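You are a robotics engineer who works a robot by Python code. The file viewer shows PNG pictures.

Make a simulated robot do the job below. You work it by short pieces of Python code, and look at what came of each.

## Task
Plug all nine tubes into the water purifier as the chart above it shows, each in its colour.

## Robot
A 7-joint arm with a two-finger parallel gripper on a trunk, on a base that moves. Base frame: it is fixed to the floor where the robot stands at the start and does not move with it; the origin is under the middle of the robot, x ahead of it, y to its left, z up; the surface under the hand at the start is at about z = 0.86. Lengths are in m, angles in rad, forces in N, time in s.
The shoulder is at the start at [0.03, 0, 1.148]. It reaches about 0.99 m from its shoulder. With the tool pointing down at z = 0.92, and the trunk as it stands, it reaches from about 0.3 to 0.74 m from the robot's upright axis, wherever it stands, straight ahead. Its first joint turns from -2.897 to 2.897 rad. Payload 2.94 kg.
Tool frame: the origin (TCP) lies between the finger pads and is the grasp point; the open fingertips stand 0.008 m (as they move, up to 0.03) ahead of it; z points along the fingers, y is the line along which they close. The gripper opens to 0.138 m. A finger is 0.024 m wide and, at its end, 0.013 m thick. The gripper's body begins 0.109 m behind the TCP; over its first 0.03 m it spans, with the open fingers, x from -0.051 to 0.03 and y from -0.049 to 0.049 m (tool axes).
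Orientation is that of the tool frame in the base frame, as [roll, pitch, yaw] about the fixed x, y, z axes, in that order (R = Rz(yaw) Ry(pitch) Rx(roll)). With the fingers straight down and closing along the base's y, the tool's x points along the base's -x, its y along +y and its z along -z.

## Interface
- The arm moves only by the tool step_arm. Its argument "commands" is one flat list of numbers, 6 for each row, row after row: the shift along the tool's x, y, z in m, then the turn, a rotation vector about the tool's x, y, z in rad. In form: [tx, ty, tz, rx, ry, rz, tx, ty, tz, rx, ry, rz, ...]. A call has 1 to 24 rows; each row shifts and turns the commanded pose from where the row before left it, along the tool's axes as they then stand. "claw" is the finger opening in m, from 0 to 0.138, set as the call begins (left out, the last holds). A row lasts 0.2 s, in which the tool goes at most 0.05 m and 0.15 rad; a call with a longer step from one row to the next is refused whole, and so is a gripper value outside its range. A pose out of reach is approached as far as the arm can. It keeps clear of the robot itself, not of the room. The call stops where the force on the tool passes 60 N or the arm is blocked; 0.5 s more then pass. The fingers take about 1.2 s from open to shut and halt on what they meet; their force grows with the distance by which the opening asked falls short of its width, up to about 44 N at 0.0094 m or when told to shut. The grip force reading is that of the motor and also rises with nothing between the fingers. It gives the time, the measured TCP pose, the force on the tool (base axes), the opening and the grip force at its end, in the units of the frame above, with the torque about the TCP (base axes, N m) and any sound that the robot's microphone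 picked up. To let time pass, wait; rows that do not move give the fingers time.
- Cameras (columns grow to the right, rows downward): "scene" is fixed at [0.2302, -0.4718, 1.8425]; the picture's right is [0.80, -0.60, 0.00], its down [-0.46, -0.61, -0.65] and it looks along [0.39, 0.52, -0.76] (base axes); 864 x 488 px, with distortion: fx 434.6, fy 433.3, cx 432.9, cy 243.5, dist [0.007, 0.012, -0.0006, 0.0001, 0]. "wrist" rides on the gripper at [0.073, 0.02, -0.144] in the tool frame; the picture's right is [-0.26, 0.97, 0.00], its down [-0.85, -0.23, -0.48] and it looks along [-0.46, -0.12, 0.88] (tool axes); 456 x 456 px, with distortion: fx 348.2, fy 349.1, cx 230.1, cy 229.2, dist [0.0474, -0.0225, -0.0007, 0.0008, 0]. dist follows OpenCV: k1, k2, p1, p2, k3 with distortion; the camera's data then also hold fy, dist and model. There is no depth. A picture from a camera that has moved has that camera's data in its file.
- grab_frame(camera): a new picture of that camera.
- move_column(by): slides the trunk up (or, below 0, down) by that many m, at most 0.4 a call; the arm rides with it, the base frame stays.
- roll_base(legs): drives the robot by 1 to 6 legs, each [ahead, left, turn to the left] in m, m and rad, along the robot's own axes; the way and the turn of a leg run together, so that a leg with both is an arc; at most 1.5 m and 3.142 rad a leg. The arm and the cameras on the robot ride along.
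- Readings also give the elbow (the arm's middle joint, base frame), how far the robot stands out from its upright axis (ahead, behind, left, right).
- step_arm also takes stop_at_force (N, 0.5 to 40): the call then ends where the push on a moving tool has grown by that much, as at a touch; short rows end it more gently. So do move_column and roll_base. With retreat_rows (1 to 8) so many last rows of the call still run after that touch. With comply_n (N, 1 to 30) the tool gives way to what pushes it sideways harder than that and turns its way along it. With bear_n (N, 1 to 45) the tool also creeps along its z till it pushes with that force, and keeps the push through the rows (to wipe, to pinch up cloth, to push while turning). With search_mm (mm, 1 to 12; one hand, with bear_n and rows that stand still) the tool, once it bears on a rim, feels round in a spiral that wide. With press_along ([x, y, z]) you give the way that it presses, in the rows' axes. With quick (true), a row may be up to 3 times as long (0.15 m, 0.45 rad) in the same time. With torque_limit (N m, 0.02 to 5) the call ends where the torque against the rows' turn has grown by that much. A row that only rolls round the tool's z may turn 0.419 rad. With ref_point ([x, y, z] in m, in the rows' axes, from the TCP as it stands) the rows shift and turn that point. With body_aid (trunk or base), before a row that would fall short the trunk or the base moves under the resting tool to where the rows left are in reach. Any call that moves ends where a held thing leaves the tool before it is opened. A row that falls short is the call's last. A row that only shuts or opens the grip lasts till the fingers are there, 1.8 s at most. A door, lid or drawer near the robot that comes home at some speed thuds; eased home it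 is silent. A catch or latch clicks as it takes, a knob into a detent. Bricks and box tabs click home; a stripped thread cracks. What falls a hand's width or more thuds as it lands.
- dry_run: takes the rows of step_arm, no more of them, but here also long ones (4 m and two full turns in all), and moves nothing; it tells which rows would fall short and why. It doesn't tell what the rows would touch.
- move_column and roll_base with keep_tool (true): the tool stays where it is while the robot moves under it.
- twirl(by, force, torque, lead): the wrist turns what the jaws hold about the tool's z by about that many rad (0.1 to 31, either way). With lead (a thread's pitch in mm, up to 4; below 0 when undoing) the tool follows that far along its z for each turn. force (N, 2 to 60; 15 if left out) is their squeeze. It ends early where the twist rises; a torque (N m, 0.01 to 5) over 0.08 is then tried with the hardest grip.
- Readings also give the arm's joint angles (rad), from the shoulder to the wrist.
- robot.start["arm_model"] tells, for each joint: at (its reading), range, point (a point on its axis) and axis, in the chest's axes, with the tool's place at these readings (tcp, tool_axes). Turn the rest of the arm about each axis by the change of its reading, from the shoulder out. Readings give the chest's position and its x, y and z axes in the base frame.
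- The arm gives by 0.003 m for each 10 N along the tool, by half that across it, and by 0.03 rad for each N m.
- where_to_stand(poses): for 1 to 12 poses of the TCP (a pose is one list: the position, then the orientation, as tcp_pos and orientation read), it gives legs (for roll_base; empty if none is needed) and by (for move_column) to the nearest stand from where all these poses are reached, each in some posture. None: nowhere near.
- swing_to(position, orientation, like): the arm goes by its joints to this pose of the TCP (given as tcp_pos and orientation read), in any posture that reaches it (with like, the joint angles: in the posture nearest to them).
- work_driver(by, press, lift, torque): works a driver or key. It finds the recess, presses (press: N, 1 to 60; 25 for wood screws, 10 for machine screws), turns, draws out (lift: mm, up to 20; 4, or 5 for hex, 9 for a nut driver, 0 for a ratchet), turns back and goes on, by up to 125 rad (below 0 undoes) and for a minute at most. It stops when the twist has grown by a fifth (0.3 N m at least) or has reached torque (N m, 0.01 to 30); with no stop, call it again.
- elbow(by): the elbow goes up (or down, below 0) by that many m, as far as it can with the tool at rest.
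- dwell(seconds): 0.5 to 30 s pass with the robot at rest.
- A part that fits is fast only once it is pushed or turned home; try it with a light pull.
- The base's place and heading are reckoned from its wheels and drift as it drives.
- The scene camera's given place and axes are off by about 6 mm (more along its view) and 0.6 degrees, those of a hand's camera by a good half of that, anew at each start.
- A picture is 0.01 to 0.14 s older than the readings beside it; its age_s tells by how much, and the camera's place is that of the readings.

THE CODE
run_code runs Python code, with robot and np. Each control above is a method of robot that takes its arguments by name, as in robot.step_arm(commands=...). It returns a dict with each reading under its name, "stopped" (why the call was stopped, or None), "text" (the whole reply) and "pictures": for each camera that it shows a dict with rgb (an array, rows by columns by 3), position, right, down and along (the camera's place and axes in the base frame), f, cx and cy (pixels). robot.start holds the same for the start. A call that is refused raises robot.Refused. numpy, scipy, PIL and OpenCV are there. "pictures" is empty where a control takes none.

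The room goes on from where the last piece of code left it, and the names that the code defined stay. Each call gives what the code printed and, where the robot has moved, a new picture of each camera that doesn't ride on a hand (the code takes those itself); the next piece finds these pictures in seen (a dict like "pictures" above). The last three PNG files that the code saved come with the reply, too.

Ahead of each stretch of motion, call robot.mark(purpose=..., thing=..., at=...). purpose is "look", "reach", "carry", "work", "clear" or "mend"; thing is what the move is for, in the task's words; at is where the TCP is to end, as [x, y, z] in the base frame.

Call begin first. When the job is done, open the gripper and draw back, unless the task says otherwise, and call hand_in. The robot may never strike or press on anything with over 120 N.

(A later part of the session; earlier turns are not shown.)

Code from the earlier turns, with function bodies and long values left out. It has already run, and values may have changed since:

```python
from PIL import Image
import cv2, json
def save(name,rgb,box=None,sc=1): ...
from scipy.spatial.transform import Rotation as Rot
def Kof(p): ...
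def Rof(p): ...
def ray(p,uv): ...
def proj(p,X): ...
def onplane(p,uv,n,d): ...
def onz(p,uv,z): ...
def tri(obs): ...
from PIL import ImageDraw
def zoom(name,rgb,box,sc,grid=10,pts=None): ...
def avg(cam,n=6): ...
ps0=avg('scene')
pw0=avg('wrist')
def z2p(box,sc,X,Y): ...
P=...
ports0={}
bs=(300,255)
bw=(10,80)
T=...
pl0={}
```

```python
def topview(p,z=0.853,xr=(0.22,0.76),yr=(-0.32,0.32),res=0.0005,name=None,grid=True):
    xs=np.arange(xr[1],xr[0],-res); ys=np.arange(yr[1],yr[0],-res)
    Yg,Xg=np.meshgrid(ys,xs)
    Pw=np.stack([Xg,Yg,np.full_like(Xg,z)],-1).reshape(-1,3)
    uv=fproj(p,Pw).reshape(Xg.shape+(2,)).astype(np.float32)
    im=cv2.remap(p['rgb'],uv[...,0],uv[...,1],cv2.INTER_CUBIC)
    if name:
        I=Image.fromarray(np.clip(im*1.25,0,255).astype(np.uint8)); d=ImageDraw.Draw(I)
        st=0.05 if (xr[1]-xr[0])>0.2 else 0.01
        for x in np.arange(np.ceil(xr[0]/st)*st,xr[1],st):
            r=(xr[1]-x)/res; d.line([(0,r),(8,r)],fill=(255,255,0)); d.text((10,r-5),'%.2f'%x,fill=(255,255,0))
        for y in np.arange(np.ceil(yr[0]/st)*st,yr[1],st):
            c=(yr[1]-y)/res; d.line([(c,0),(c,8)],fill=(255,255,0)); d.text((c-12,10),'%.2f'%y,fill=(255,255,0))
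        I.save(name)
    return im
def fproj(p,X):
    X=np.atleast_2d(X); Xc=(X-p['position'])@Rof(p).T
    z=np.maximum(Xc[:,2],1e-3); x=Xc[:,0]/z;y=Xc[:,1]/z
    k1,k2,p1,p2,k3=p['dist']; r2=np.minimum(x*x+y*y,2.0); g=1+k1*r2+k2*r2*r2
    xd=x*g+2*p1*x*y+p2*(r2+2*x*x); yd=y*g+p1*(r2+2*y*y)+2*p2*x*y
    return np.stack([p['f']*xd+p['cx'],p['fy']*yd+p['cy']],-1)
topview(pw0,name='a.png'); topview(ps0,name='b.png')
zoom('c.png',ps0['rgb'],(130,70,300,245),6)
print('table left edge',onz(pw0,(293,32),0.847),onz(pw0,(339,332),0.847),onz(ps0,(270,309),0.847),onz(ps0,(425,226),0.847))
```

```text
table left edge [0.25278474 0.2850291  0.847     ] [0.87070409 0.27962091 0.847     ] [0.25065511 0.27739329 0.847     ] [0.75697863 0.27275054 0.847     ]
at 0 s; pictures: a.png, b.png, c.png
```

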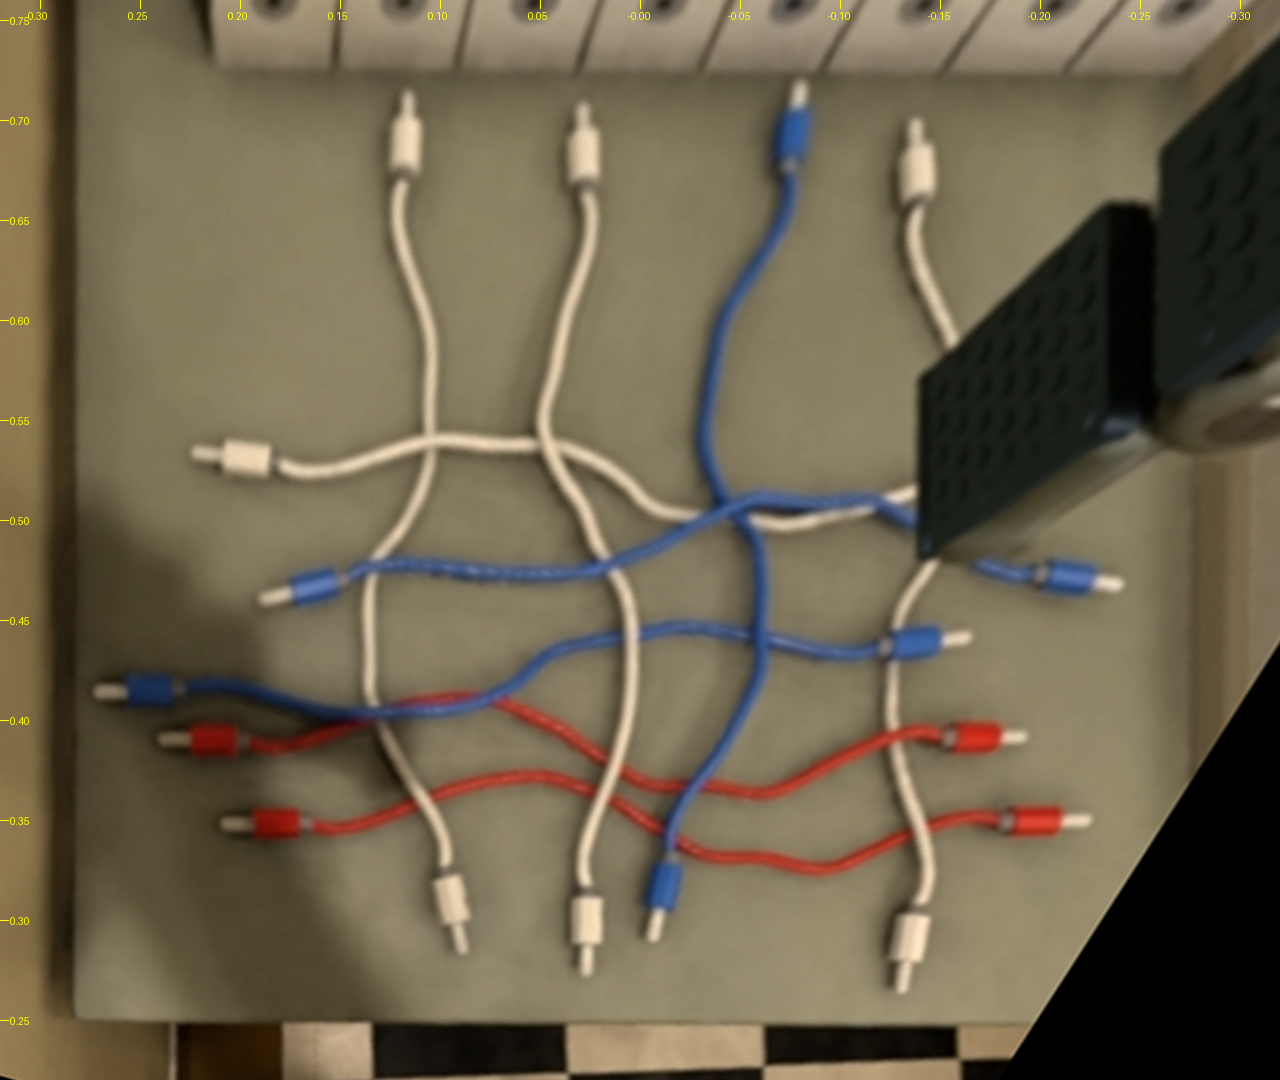

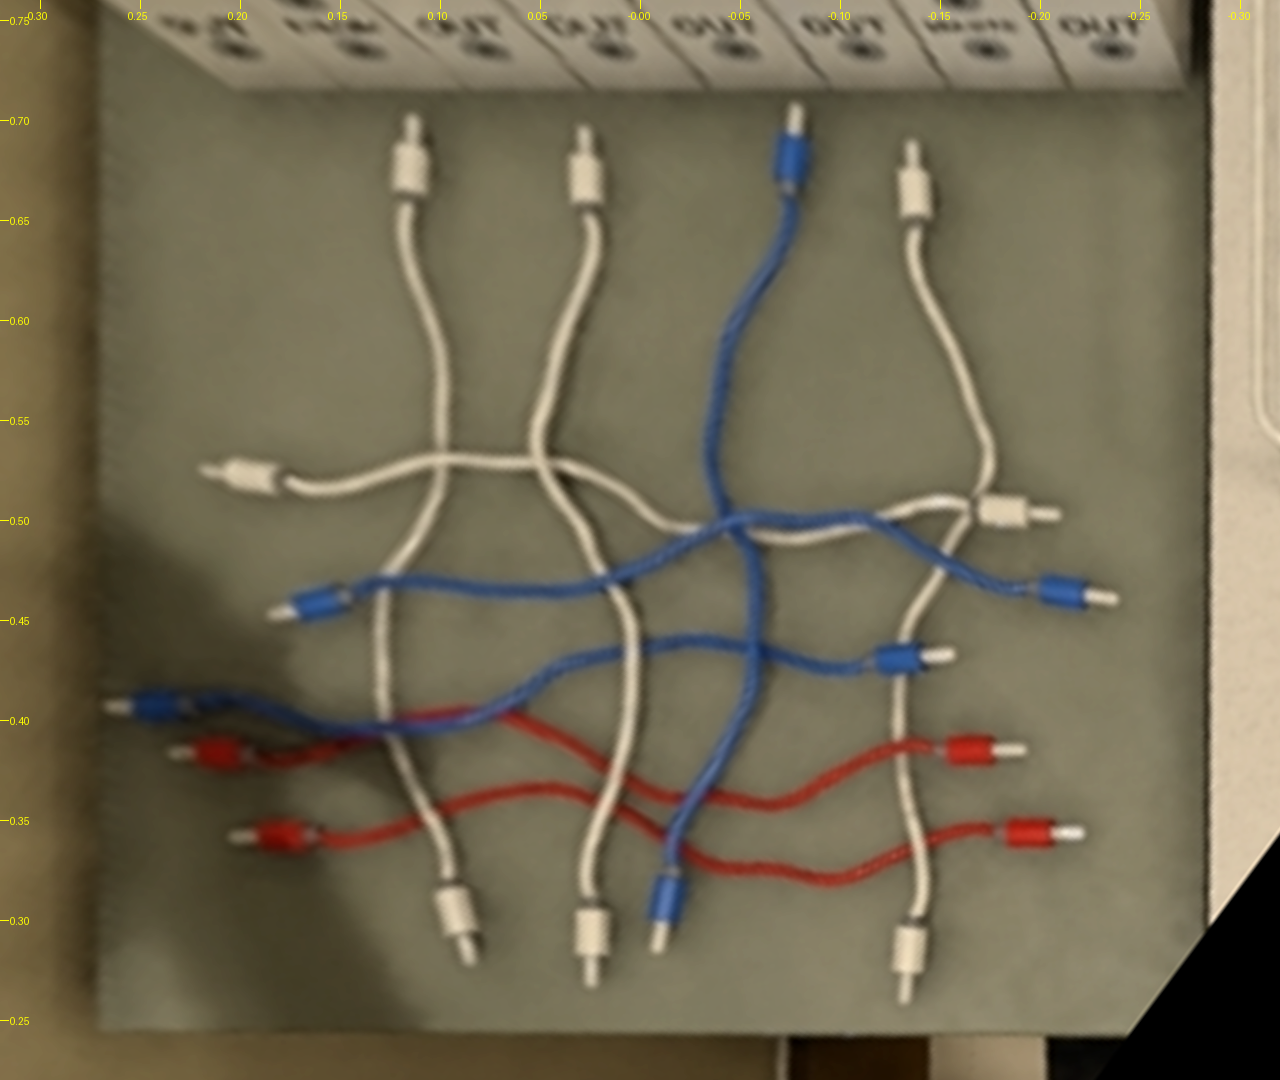

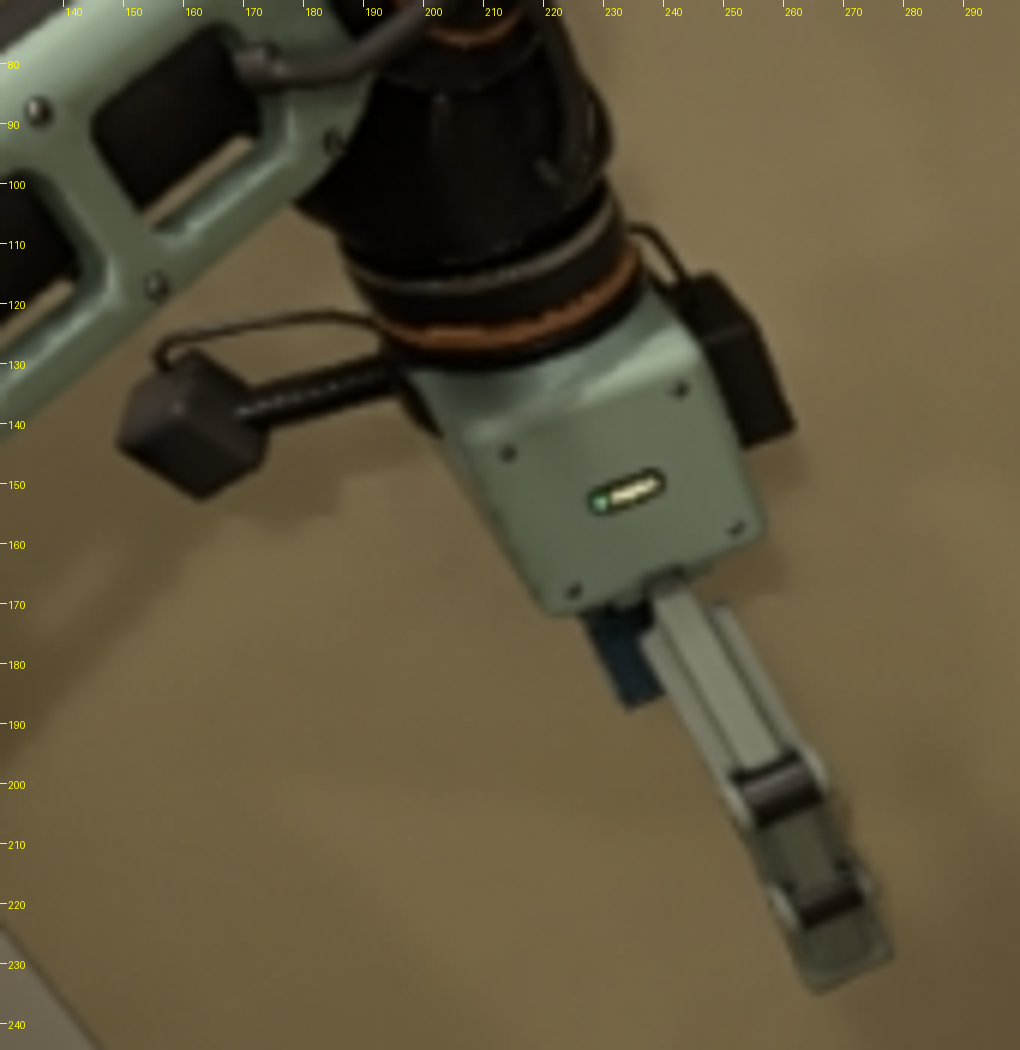

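```python
D=np.deg2rad
RB=np.diag([-1.,1,-1])
def Rt(psi,th,phi=0.): return Rot.from_euler('ZXY',[psi,phi,-th]).as_matrix()@RB
def Rread(o): return Rot.from_euler('xyz',o).as_matrix()
def par(R,psi_near=0.):
    e=Rot.from_matrix(R@RB.T).as_euler('ZXY'); psi=e[0]+2*np.pi*np.round((psi_near-e[0])/(2*np.pi))
    return np.array([psi,-e[2],e[1]])
class S: pass
S.last=robot.start; S.psi=0.; S.cmd=None; S.log=[]
def cur():
    r=S.last; R=Rread(r['orientation']); return np.r_[r['tcp_pos'],par(R,S.psi)]
def upd(r):
    S.last=r; S.log.append({k:v for k,v in r.items() if k!='pictures'})
    return r
def show(r=None):
    r=r or S.last; c=cur()
    print('t',r['t'],'tcp',c[:3].round(4),'psi,th,phi',np.rad2deg(c[3:]).round(2),'F',r['contact_force'],'T',r['wrist_torque'],'open',r['opening'],'gf',r['grip_force'],'stopped',r['stopped'])
    print('   q',r['joint angles'],'elbow',r['elbow'],'chest',r['chest position'])
    extra=[l for l in r['text'].split('\n') if l.split(':')[0] not in ('t','tcp_pos','orientation','contact_force','wrist_torque','opening','grip_force','joint angles','elbow','trunk travel left (down, up)','robot x, y, heading','stands out','chest position','chest axes')]
    if extra: print('   ',extra)
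from scipy.ndimage import gaussian_filter1d
def plan(start,wps,v=0.045,w=0.135,smooth=0.6,ease=True):
    W=np.array([start]+[np.array(x,float) for x in wps])
    seg=[]
    for a,b in zip(W[:-1],W[1:]):
        ts=np.linspace(0,1,9); Rs=[Rt(*(a+(b-a)*t)[3:]) for t in ts]
        ang=sum(np.linalg.norm(Rot.from_matrix(Rs[i].T@Rs[i+1]).as_rotvec()) for i in range(8))
        seg.append(max(np.linalg.norm(b[:3]-a[:3])/v,ang/w,0.7))
    s=np.r_[0,np.cumsum(seg)]; L=s[-1]
    pad=1.0 if ease else 0.
    n=int(np.ceil(L+pad)); 
    dt=0.02; tt=np.arange(-5,n+5+dt,dt)
    Lp=n-pad
    u=np.clip((tt-pad/2)/Lp,0,1)*L
    Q=np.stack([np.interp(u,s,W[:,i]) for i in range(6)],1)
    if smooth>0: Q=gaussian_filter1d(Q,smooth/dt*0.6,axis=0,mode='nearest')
    out=np.stack([np.interp(np.arange(n+1),tt,Q[:,i]) for i in range(6)],1)
    out[0]=W[0]; out[-1]=W[-1]
    return out
def rows_of(path):
    rows=[]
    for a,b in zip(path[:-1],path[1:]):
        Ra=Rt(*a[3:]);Rb=Rt(*b[3:])
        rows.append(np.r_[Ra.T@(b[:3]-a[:3]),Rot.from_matrix(Ra.T@Rb).as_rotvec()])
    return np.array(rows)
def dry(wps,start=None,**k):
    path=plan(cur() if start is None else start,wps,**k); rows=rows_of(path)
    if len(rows)>24:
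        idx=np.unique(np.linspace(0,len(path)-1,25).round().astype(int)); rows=rows_of(path[idx])
    r=robot.dry_run(commands=[float(x) for x in rows.ravel()]); print(len(path)-1,'rows;',r['text']); return r
def go(wps,claw=None,v=0.045,w=0.135,smooth=0.6,ease=True,hold=0,quiet=False,frm=None,**kw):
    st=cur() if frm is None else np.array(frm)
    path=plan(st,wps,v,w,smooth,ease); rows=rows_of(path)
    if hold: rows=np.vstack([rows,np.zeros((hold,6))]); path=np.vstack([path,np.repeat(path[-1:],hold,0)])
    nch=int(np.ceil(len(rows)/24)); k=0
    for ch in np.array_split(rows,nch):
        a=dict(commands=[float(x) for x in ch.ravel()],**kw)
        if claw is not None: a['claw']=claw
        r=robot.step_arm(**a); k+=len(ch); S.psi=path[k][3]; upd(r)
        if r['stopped']: break
    S.cmd=path[-1]
    if not quiet:
        show(); e=cur()-path[-1]; print('   err mm',(e[:3]*1e3).round(1),'deg',np.rad2deg(e[3:]).round(2))
    return r
def pose(x,y,z,psi,th,phi=0): return np.array([x,y,z,D(psi),D(th),D(phi)])
views=[]
def wshot(n=4,tag=''):
    p=avg('wrist',n); p['tcp']=np.array(S.last['tcp_pos']); p['Rtool']=Rread(S.last['orientation']); p['tag']=tag; p['open']=S.last['opening']; views.append(p); return p
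pw0['tcp']=np.array(robot.start['tcp_pos']);pw0['Rtool']=Rread(robot.start['orientation']);pw0['tag']='start';views.append(pw0)
print(cur())
dry([pose(0.47,0.13,1.09,0,25),pose(0.62,0.115,0.95,-3,35),pose(0.665,0.115,0.885,-3,35)])
```

```text
[ 3.0620000e-01  1.7580000e-01  1.2985000e+00 -5.9265359e-04
 -0.0000000e+00  5.9265359e-04]
14 rows; every row is in reach
at 0 s; pictures: scene
```

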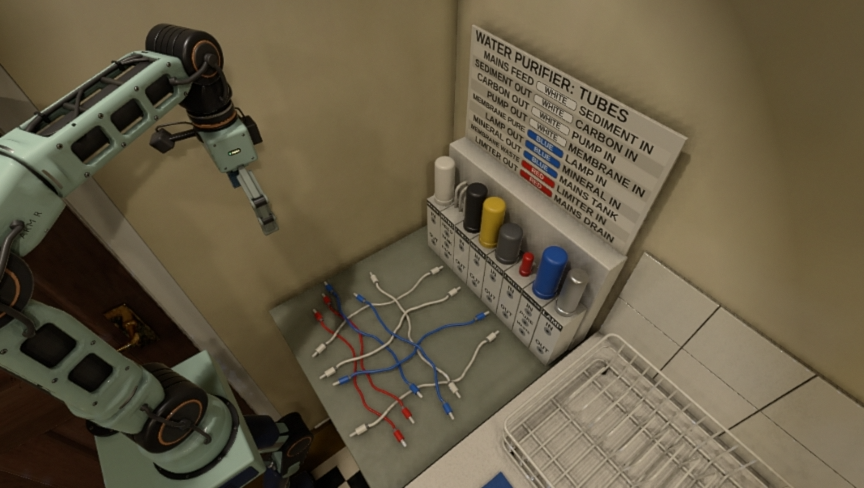

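```python
robot.mark(purpose='reach',thing='white tube, plug nearest the purifier',at=[0.665,0.115,0.882])
go([pose(0.50,0.12,1.05,0,27)],claw=0.03)
p1=wshot(tag='mid'); save('a.png',p1['rgb'],None,3)
print(p1['Rtool'].T@(p1['position']-p1['tcp']), pw0['Rtool'].T@(pw0['position']-pw0['tcp']))
print(Rof(p1)@p1['Rtool'], Rof(pw0)@pw0['Rtool'])
```

```text
t 2.3 tcp [0.5004 0.1224 1.05  ] psi,th,phi [1.000e-02 2.681e+01 8.000e-02] F [-0.1, 0.2, -0.3] T [-0.01, 0.0, 0.03] open 0.0301 gf 0.1 stopped None
   q [-0.337, 0.138, -0.002, 2.159, -0.363, 0.424, 0.635] elbow [0.1089, 0.0279, 1.4992] chest [-0.0014, 0.0001, 1.1472]
    ["joints allow a turn about the tool's z of: [3.665, -3.84]"]
   err mm [0.4 2.4 0. ] deg [ 0.01 -0.19  0.08]
[ 0.07272342  0.01685309 -0.14452203] [ 0.07141066  0.01804338 -0.14458933]
[[-0.26215337  0.96504183 -0.00164747]
 [-0.84868555 -0.23132099 -0.47562865]
 [-0.4593741  -0.12322294  0.87963576]] [[-2.62428162e-01  9.64955648e-01  3.71884460e-04]
 [-8.48336932e-01 -2.30514831e-01 -4.76636699e-01]
 [-4.59874060e-01 -1.25348515e-01  8.79125866e-01]]
at 2 s; pictures: scene, a.png
```

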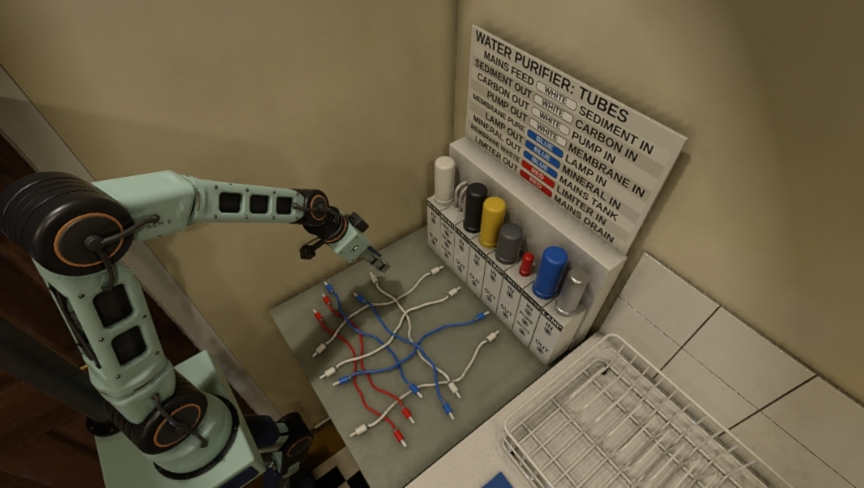

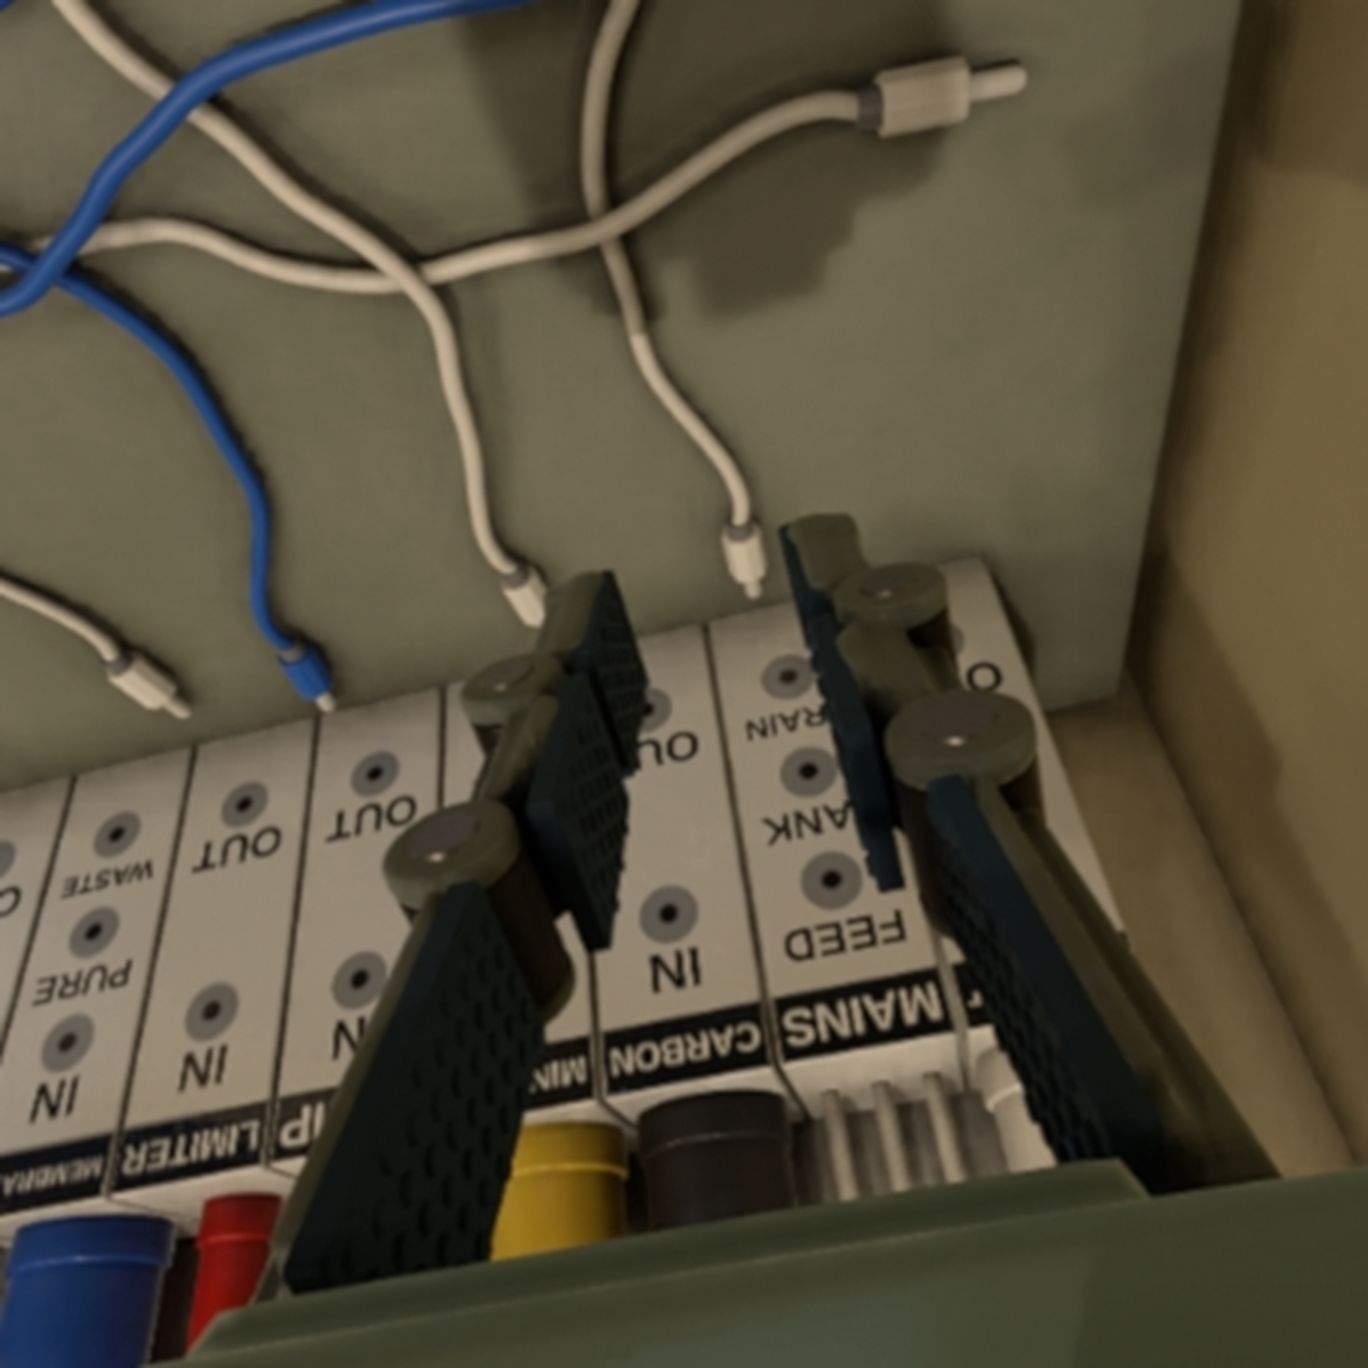

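```python
zoom('a.png',p1['rgb'],(270,5,355,60),14)
zoom('b.png',p1['rgb'],(160,155,320,320),8)
names={'SED_IN':(0,2),'SED_OUT':(0,0),'FEED':(1,2),'TANK':(1,1),'DRAIN':(1,0),'CAR_IN':(2,2),'CAR_OUT':(2,0),'MIN_IN':(3,2),'MIN_OUT':(3,0),'PUMP_IN':(4,2),'PUMP_OUT':(4,0),'LIM_IN':(5,2),'LIM_OUT':(5,0),'MEM_IN':(6,2),'PURE':(6,1),'WASTE':(6,0),'LAMP_IN':(7,2),'LAMP_OUT':(7,0)}
def facepatch(p,X,half=0.02,res=0.0004):
    g=np.arange(-half,half+res/2,res); Yg,Zg=np.meshgrid(-g,-g)
    Pw=np.stack([np.full_like(Yg,X[0]),X[1]+Yg,X[2]+Zg],-1).reshape(-1,3)
    uv=fproj(p,Pw).reshape(Yg.shape+(2,)).astype(np.float32)
    return cv2.remap(p['rgb'],uv[...,0],uv[...,1],cv2.INTER_CUBIC),g
tiles=[facepatch(p1,ports0[k],0.025,0.0002)[0] for k in ['FEED','TANK','DRAIN','CAR_IN','PUMP_OUT','LIM_IN']]
Image.fromarray(np.vstack([np.hstack(tiles[:3]),np.hstack(tiles[3:])])).save('c.png')
```

```text
at 2 s; pictures: a.png, b.png, c.png
```

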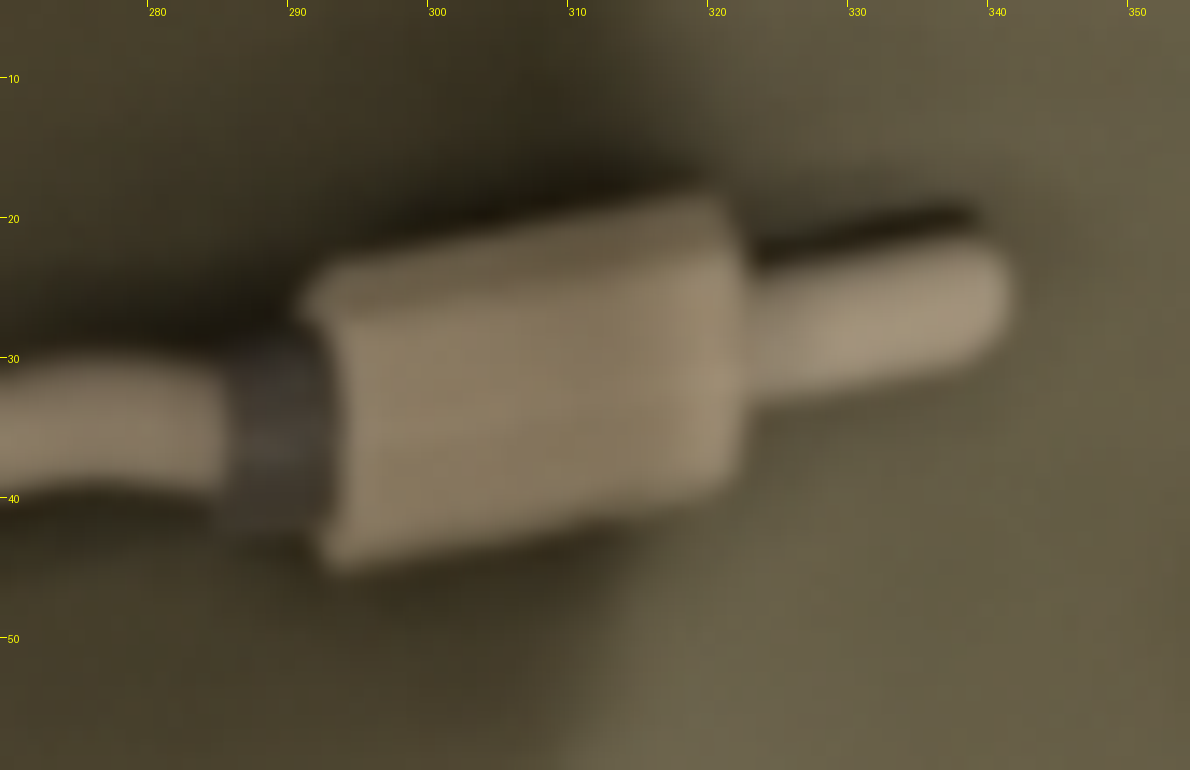

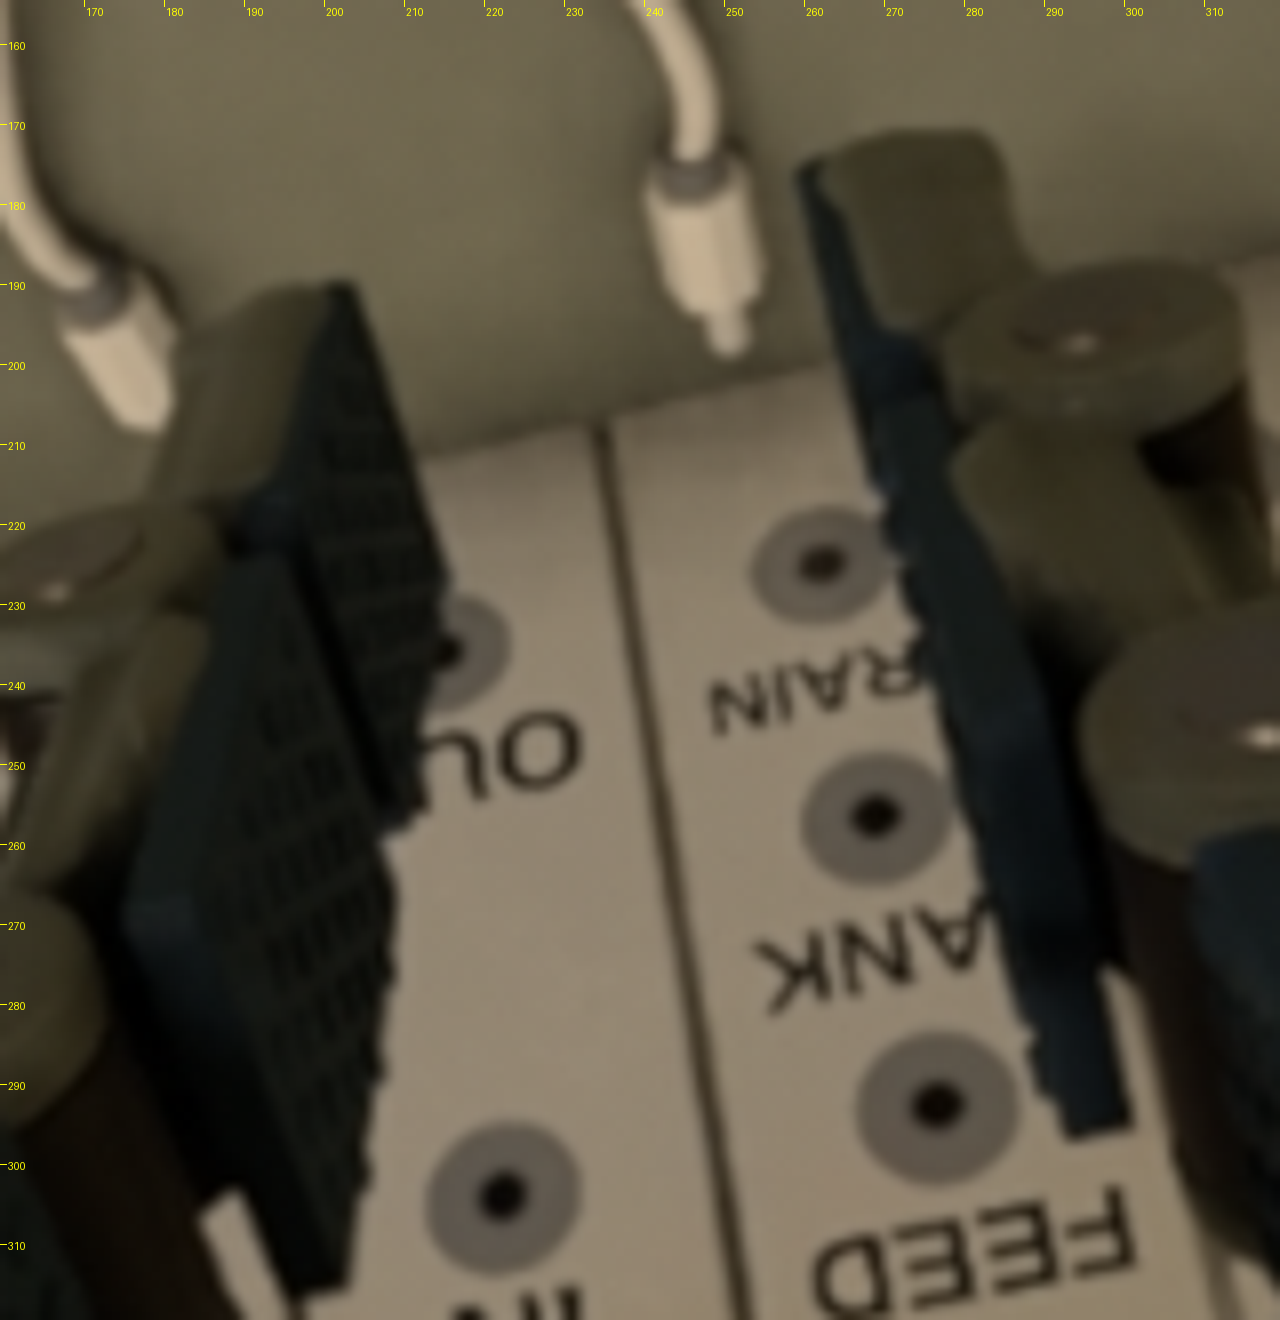

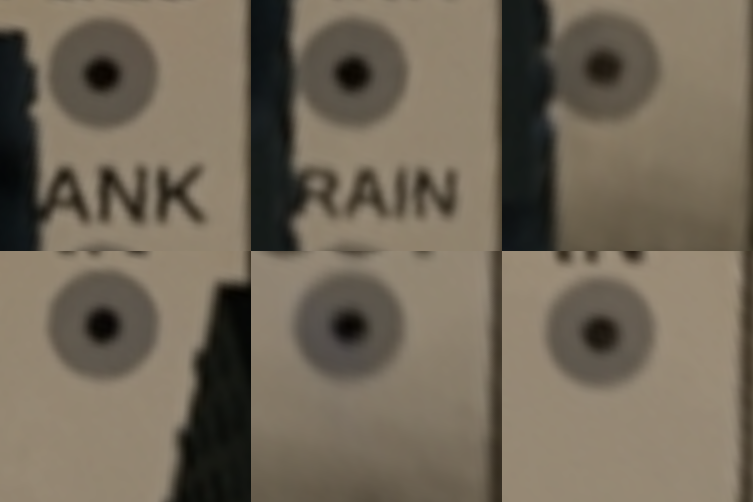

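```python
from scipy.optimize import least_squares
from scipy.ndimage import gaussian_filter
def findport(p,X,search=0.016,res=0.0003,minscore=0.8):
    uv=fproj(p,X)[0]; H,Wd=p['rgb'].shape[:2]
    if not(0<uv[0]<Wd and 0<uv[1]<H): return None
    dist=np.linalg.norm(X-p['position']); blur=max(0.9*dist/p['f']/res,1.)
    im,g=facepatch(p,X,search+0.0135,res); im=im.astype(np.float32).mean(2)
    n=int(0.0132/res); yy,zz=np.meshgrid(np.arange(-n,n+1)*res,np.arange(-n,n+1)*res); rr=np.hypot(yy,zz)
    t=np.where(rr<0.0035,0.12,np.where(rr<0.011,0.65,1.0)).astype(np.float32); t=gaussian_filter(t,blur)
    m=(rr<0.0132).astype(np.float32)
    c=cv2.matchTemplate(im,t,cv2.TM_CCOEFF_NORMED,mask=m); c=np.nan_to_num(c,nan=-1,posinf=-1,neginf=-1)
    i,j=np.unravel_index(c.argmax(),c.shape)
    if c[i,j]<minscore or i in(0,c.shape[0]-1) or j in (0,c.shape[1]-1): return None
    di=0.5*(c[i-1,j]-c[i+1,j])/(c[i-1,j]-2*c[i,j]+c[i+1,j]); dj=0.5*(c[i,j-1]-c[i,j+1])/(c[i,j-1]-2*c[i,j]+c[i,j+1])
    Y=X[1]-(g[0]+(j+dj+n)*res); Z=X[2]-(g[0]+(i+di+n)*res)
    return fproj(p,np.array([X[0],Y,Z]))[0],float(c[i,j])
def detect(p,ports,search=0.016,minscore=0.9,pc=None):
    o={}
    for k,X in ports.items():
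        r=findport(pc or p,X,search,minscore=minscore)
        if r: o[k]=r
    p['obs']={k:v[0] for k,v in o.items()}
    return {k:round(v[1],2) for k,v in o.items()}
print(detect(pw0,ports0)); print(detect(p1,ports0)); print(detect(ps0,ports0,minscore=0.75,search=0.012))
def grid(gp):
    x0,y0,z0,yaw,dy,dz=gp
    return {k:np.array([x0+np.sin(yaw)*dy*(c-3),y0-np.cos(yaw)*dy*(c-3),z0+dz*r]) for k,(c,r) in names.items()}
def corr(p,e):
    # e: translation (3) and rotation (3) in the camera's own axes
    q=dict(p); R=Rof(p); q['position']=p['position']+R.T@e[:3]; R2=Rot.from_rotvec(e[3:]).as_matrix().T@R
    q['right'],q['down'],q['along']=R2; return q
class C: pass
C.gp=np.array([0.72,0,0.895,0,0.06,0.046]); C.he=np.zeros(6); C.se=np.zeros(6)
def bundle(vs,verbose=True,sp=0.0008,sr=0.0015):
    vs=[v for v in vs if len(v.get('obs',{}))>0]
    def res(x):
        gp=x[:6];he=x[6:12];se=x[12:18]; G=grid(gp); r=[he[:3]/0.003,he[3:]/0.005,se[:3]/0.006,se[3:]/0.009]
        q=corr(ps0,se); ks=list(ps0['obs']); r.append(((fproj(q,np.array([G[k] for k in ks]))-np.array([ps0['obs'][k] for k in ks]))/0.3).ravel())
        for i,v in enumerate(vs):
            e=x[18+6*i:24+6*i]; r+= [e[:3]/sp,e[3:]/sr]
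            q=corr(corr(v,he),e); ks=list(v['obs'])
            r.append(((fproj(q,np.array([G[k] for k in ks]))-np.array([v['obs'][k] for k in ks]))/0.2).ravel())
        return np.concatenate(r)
    x0=np.r_[C.gp,C.he,C.se,np.zeros(6*len(vs))]
    s=least_squares(res,x0,x_scale=1e-3,loss='soft_l1',f_scale=2.)
    x=s.x; C.gp=x[:6];C.he=x[6:12];C.se=x[12:18]; C.ports=grid(C.gp)
    sd=np.sqrt(np.diag(np.linalg.inv(s.jac.T@s.jac)))
    for i,v in enumerate(vs): v['e']=x[18+6*i:24+6*i]
    if verbose:
        print('grid',C.gp.round(4),'sd',sd[:6].round(4)); print('he',C.he.round(4),'sd',sd[6:12].round(4)); print('se',C.se.round(4)); print('rms',np.sqrt(np.mean(s.fun**2)))
        for v in vs[-8:]: print(v['tag'],len(v['obs']),(v['e']*1e3).round(1))
bundle(views)
def wc(v): return corr(corr(v,C.he),v.get('e',np.zeros(6)))
def sc(p): return corr(p,C.se)
for k,(a,b) in T.items():
    Xs=[tri([(sc(ps0),z2p(bs,6,*a[i])),(wc(pw0),z2p(bw,5,*b[i]))])[0] for i in range(3)]
    pl0[k]=Xs
    print(k,*[x.round(3) for x in Xs])
```

```text
{'SED_IN': 0.99, 'SED_OUT': 0.99, 'FEED': 0.99, 'TANK': 0.99, 'DRAIN': 0.99, 'CAR_IN': 0.99, 'CAR_OUT': 0.99, 'MIN_IN': 0.99, 'MIN_OUT': 0.99, 'PUMP_IN': 0.99, 'PUMP_OUT': 0.99, 'LIM_IN': 0.99, 'LIM_OUT': 0.99, 'MEM_IN': 0.99, 'PURE': 0.99, 'WASTE': 0.99, 'LAMP_IN': 0.99, 'LAMP_OUT': 0.99}
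{'FEED': 0.99, 'TANK': 0.91, 'CAR_IN': 0.99, 'PUMP_IN': 0.93, 'PUMP_OUT': 0.99, 'LIM_IN': 0.99, 'LIM_OUT': 0.99, 'MEM_IN': 0.99, 'PURE': 0.99, 'WASTE': 0.99}
{'SED_IN': 0.98, 'SED_OUT': 0.98, 'FEED': 0.98, 'TANK': 0.99, 'DRAIN': 0.99, 'CAR_IN': 0.98, 'CAR_OUT': 0.97, 'MIN_IN': 0.98, 'MIN_OUT': 0.97, 'PUMP_IN': 0.98, 'PUMP_OUT': 0.98, 'LIM_IN': 0.98, 'LIM_OUT': 0.98, 'MEM_IN': 0.97, 'PURE': 0.98, 'WASTE': 0.99, 'LAMP_IN': 0.98, 'LAMP_OUT': 0.98}
grid [ 0.7151  0.0046  0.9007 -0.001   0.06    0.0452] sd [0.0025 0.0032 0.0037 0.0034 0.0003 0.0003]
he [-0.0015 -0.0005 -0.0024  0.0026 -0.0003 -0.0043] sd [0.0028 0.0028 0.0024 0.0026 0.0024 0.0025]
se [-0.0001 -0.004   0.0035  0.0059 -0.0043  0.0003]
rms 0.3550486413007565
start 18 [ 0.2  0.2 -0.1 -0.6  0.7  0.4]
mid 10 [-0.3 -0.2 -0.   0.9 -0.7 -0.7]
R1L [0.343 0.208 0.867] [0.343 0.193 0.874] [0.343 0.17  0.869]
R1R [ 0.345 -0.215  0.871] [ 0.345 -0.2    0.872] [ 0.345 -0.176  0.873]
R2L [0.385 0.239 0.867] [0.383 0.223 0.873] [0.382 0.201 0.871]
R2R [ 0.386 -0.185  0.868] [ 0.386 -0.171  0.871] [ 0.385 -0.148  0.875]
B1L [0.407 0.27  0.868] [0.406 0.255 0.872] [0.408 0.232 0.871]
B1R [ 0.432 -0.153  0.876] [ 0.43  -0.137  0.878] [ 0.428 -0.115  0.877]
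B2L [0.452 0.19  0.868] [0.454 0.175 0.871] [0.461 0.152 0.87 ]
B2R [ 0.46  -0.231  0.869] [ 0.462 -0.216  0.871] [ 0.465 -0.193  0.872]
B3N [ 0.286 -0.002  0.869] [ 0.301 -0.006  0.868] [ 0.323 -0.011  0.87 ]
B3F [ 0.703 -0.072  0.871] [ 0.689 -0.071  0.871] [ 0.666 -0.067  0.869]
W1N [0.28  0.09  0.867] [0.294 0.093 0.868] [0.317 0.098 0.872]
W1F [0.698 0.118 0.87 ] [0.684 0.119 0.87 ] [0.661 0.12  0.871]
W2N [0.269 0.029 0.868] [0.284 0.029 0.87 ] [0.307 0.029 0.87 ]
W2F [0.693 0.033 0.869] [0.679 0.033 0.87 ] [0.655 0.033 0.872]
W3N [ 0.261 -0.125  0.868] [ 0.277 -0.127  0.868] [ 0.299 -0.13   0.871]
W3F [ 0.687 -0.129  0.869] [ 0.672 -0.13   0.868] [ 0.648 -0.13   0.87 ]
W4L [0.524 0.223 0.869] [0.521 0.208 0.872] [0.519 0.186 0.867]
at 2 s; pictures: none, as the robot has not moved
```

```python
def toolcam(v,he=None):
    # nominal camera in the tool frame (mean of the given ones) with the fitted correction
    pos=np.mean([u['Rtool'].T@(u['position']-u['tcp']) for u in views],0)
    R=Rot.from_matrix([ (Rof(u)@u['Rtool']).T for u in views]).mean().as_matrix().T
    q=dict(v); q['position']=pos; q['right'],q['down'],q['along']=R
    return corr(q,C.he if he is None else he)
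tc=toolcam(p1); print(tc['position'],Rof(tc))
b=(160,155)
for nm,XY,y in [('L tip near',(354,283),-.015),('L tip far',(452,585),-.015),('L base far',(425,810),-.015),('R tip near',(797,172),.015)]:
    print(nm,onplane(tc,z2p(b,8,*XY),[0,1,0],y).round(4))
print(onplane(tc,z2p(b,8,354,283),[1,0,0],0.012).round(4),onplane(tc,z2p(b,8,797,172),[1,0,0],0.012).round(4),onplane(tc,z2p(b,8,452,585),[1,0,0],-0.012).round(4))
pts=fproj(tc,np.array([[sx*0.012,sy*0.015,z] for sx in(-1,1) for sy in(-1,1) for z in (0.03,0.02,0.01,0)]))
zoom('b.png',p1['rgb'],(160,155,320,320),8,pts=pts)
# the plug
q=wc(p1)
for XY in [(728,355),(712,305),(692,200)]: print(onz(q,z2p(b,8,*XY),0.869).round(4))
b2=(270,5)
for XY in [(1012,295),(745,330),(335,420),(222,430),(715,190),(735,490)]: print(onz(q,z2p(b2,14,*XY),0.869).round(4))
```

```text
[ 0.07397383  0.01639709 -0.14642773] [[-0.25877102  0.96593728  0.00165314]
 [-0.85081356 -0.22711884 -0.47384947]
 [-0.4573334  -0.12402503  0.88060431]]
L tip near [ 0.0114 -0.015   0.0245]
L tip far [-0.0118 -0.015   0.0245]
L base far [-0.0102 -0.015  -0.0067]
R tip near [ 0.0205  0.015  -0.0005]
[ 0.012  -0.0147  0.0228] [0.012  0.0148 0.0226] [-0.012  -0.0151  0.0249]
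[0.7    0.1179 0.869 ]
[0.6877 0.1177 0.869 ]
[0.6644 0.1193 0.869 ]
[0.5233 0.2241 0.869 ]
[0.5207 0.2093 0.869 ]
[0.5186 0.1865 0.869 ]
[0.5173 0.1802 0.869 ]
[0.5128 0.2078 0.869 ]
[0.5294 0.2087 0.869 ]
at 2 s; pictures: b.png
```

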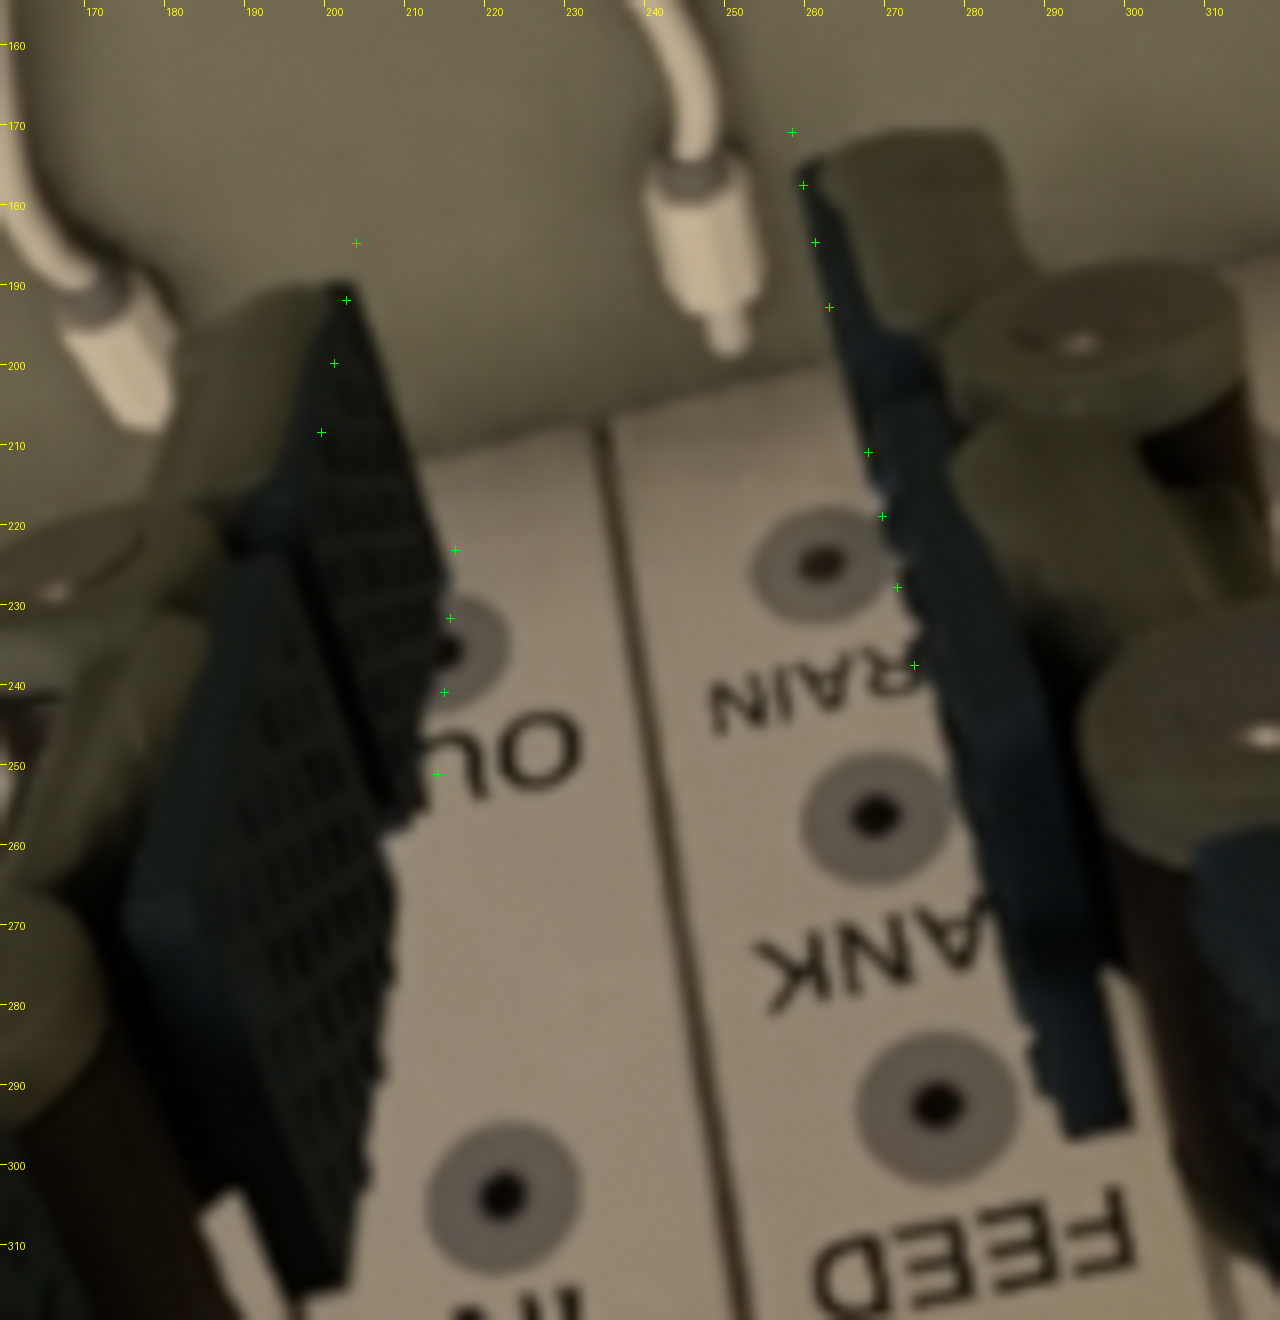

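```python
go([pose(0.637,0.119,0.925,-2,35)],claw=0.03,frm=S.cmd)
p2=wshot(tag='hover W1F'); print(detect(p2,C.ports,0.008)); bundle(views)
save('a.png',p2['rgb'],None,3)
```

```text
t 4.0 tcp [0.6368 0.1194 0.9244] psi,th,phi [-1.82 34.89  0.07] F [0.6, 0.1, 0.1] T [0.04, -0.01, -0.01] open 0.0301 gf 0.5 stopped None
   q [-0.51, 0.661, -0.3, 1.901, -0.564, 0.03, 0.916] elbow [0.2484, 0.1137, 1.4114] chest [-0.0013, 0.0001, 1.1472]
    ["joints allow a turn about the tool's z of: [4.014, -4.712]"]
   err mm [-0.2  0.4 -0.6] deg [ 0.18 -0.11  0.07]
{'SED_OUT': 0.93, 'TANK': 0.94, 'MIN_OUT': 0.99, 'PUMP_IN': 0.93, 'PUMP_OUT': 0.99}
grid [0.7166 0.005  0.9008 0.0025 0.06   0.045 ] sd [0.002  0.003  0.003  0.0027 0.0002 0.0002]
he [-0.001  -0.0011 -0.001  -0.0002 -0.0009 -0.006 ] sd [0.0028 0.0028 0.0021 0.0018 0.0021 0.0018]
se [ 0.002  -0.0027  0.003   0.0076 -0.0055 -0.0033]
rms 0.5032995046467823
start 18 [ 0.2 -0.  -0.2 -0.6  1.   0.1]
mid 10 [-0.2 -0.3  0.3  0.8 -0.1 -0.6]
hover W1F 5 [-0.1  0.2 -0.2 -0.2 -0.9 -0. ]
at 4 s; pictures: scene, a.png
```

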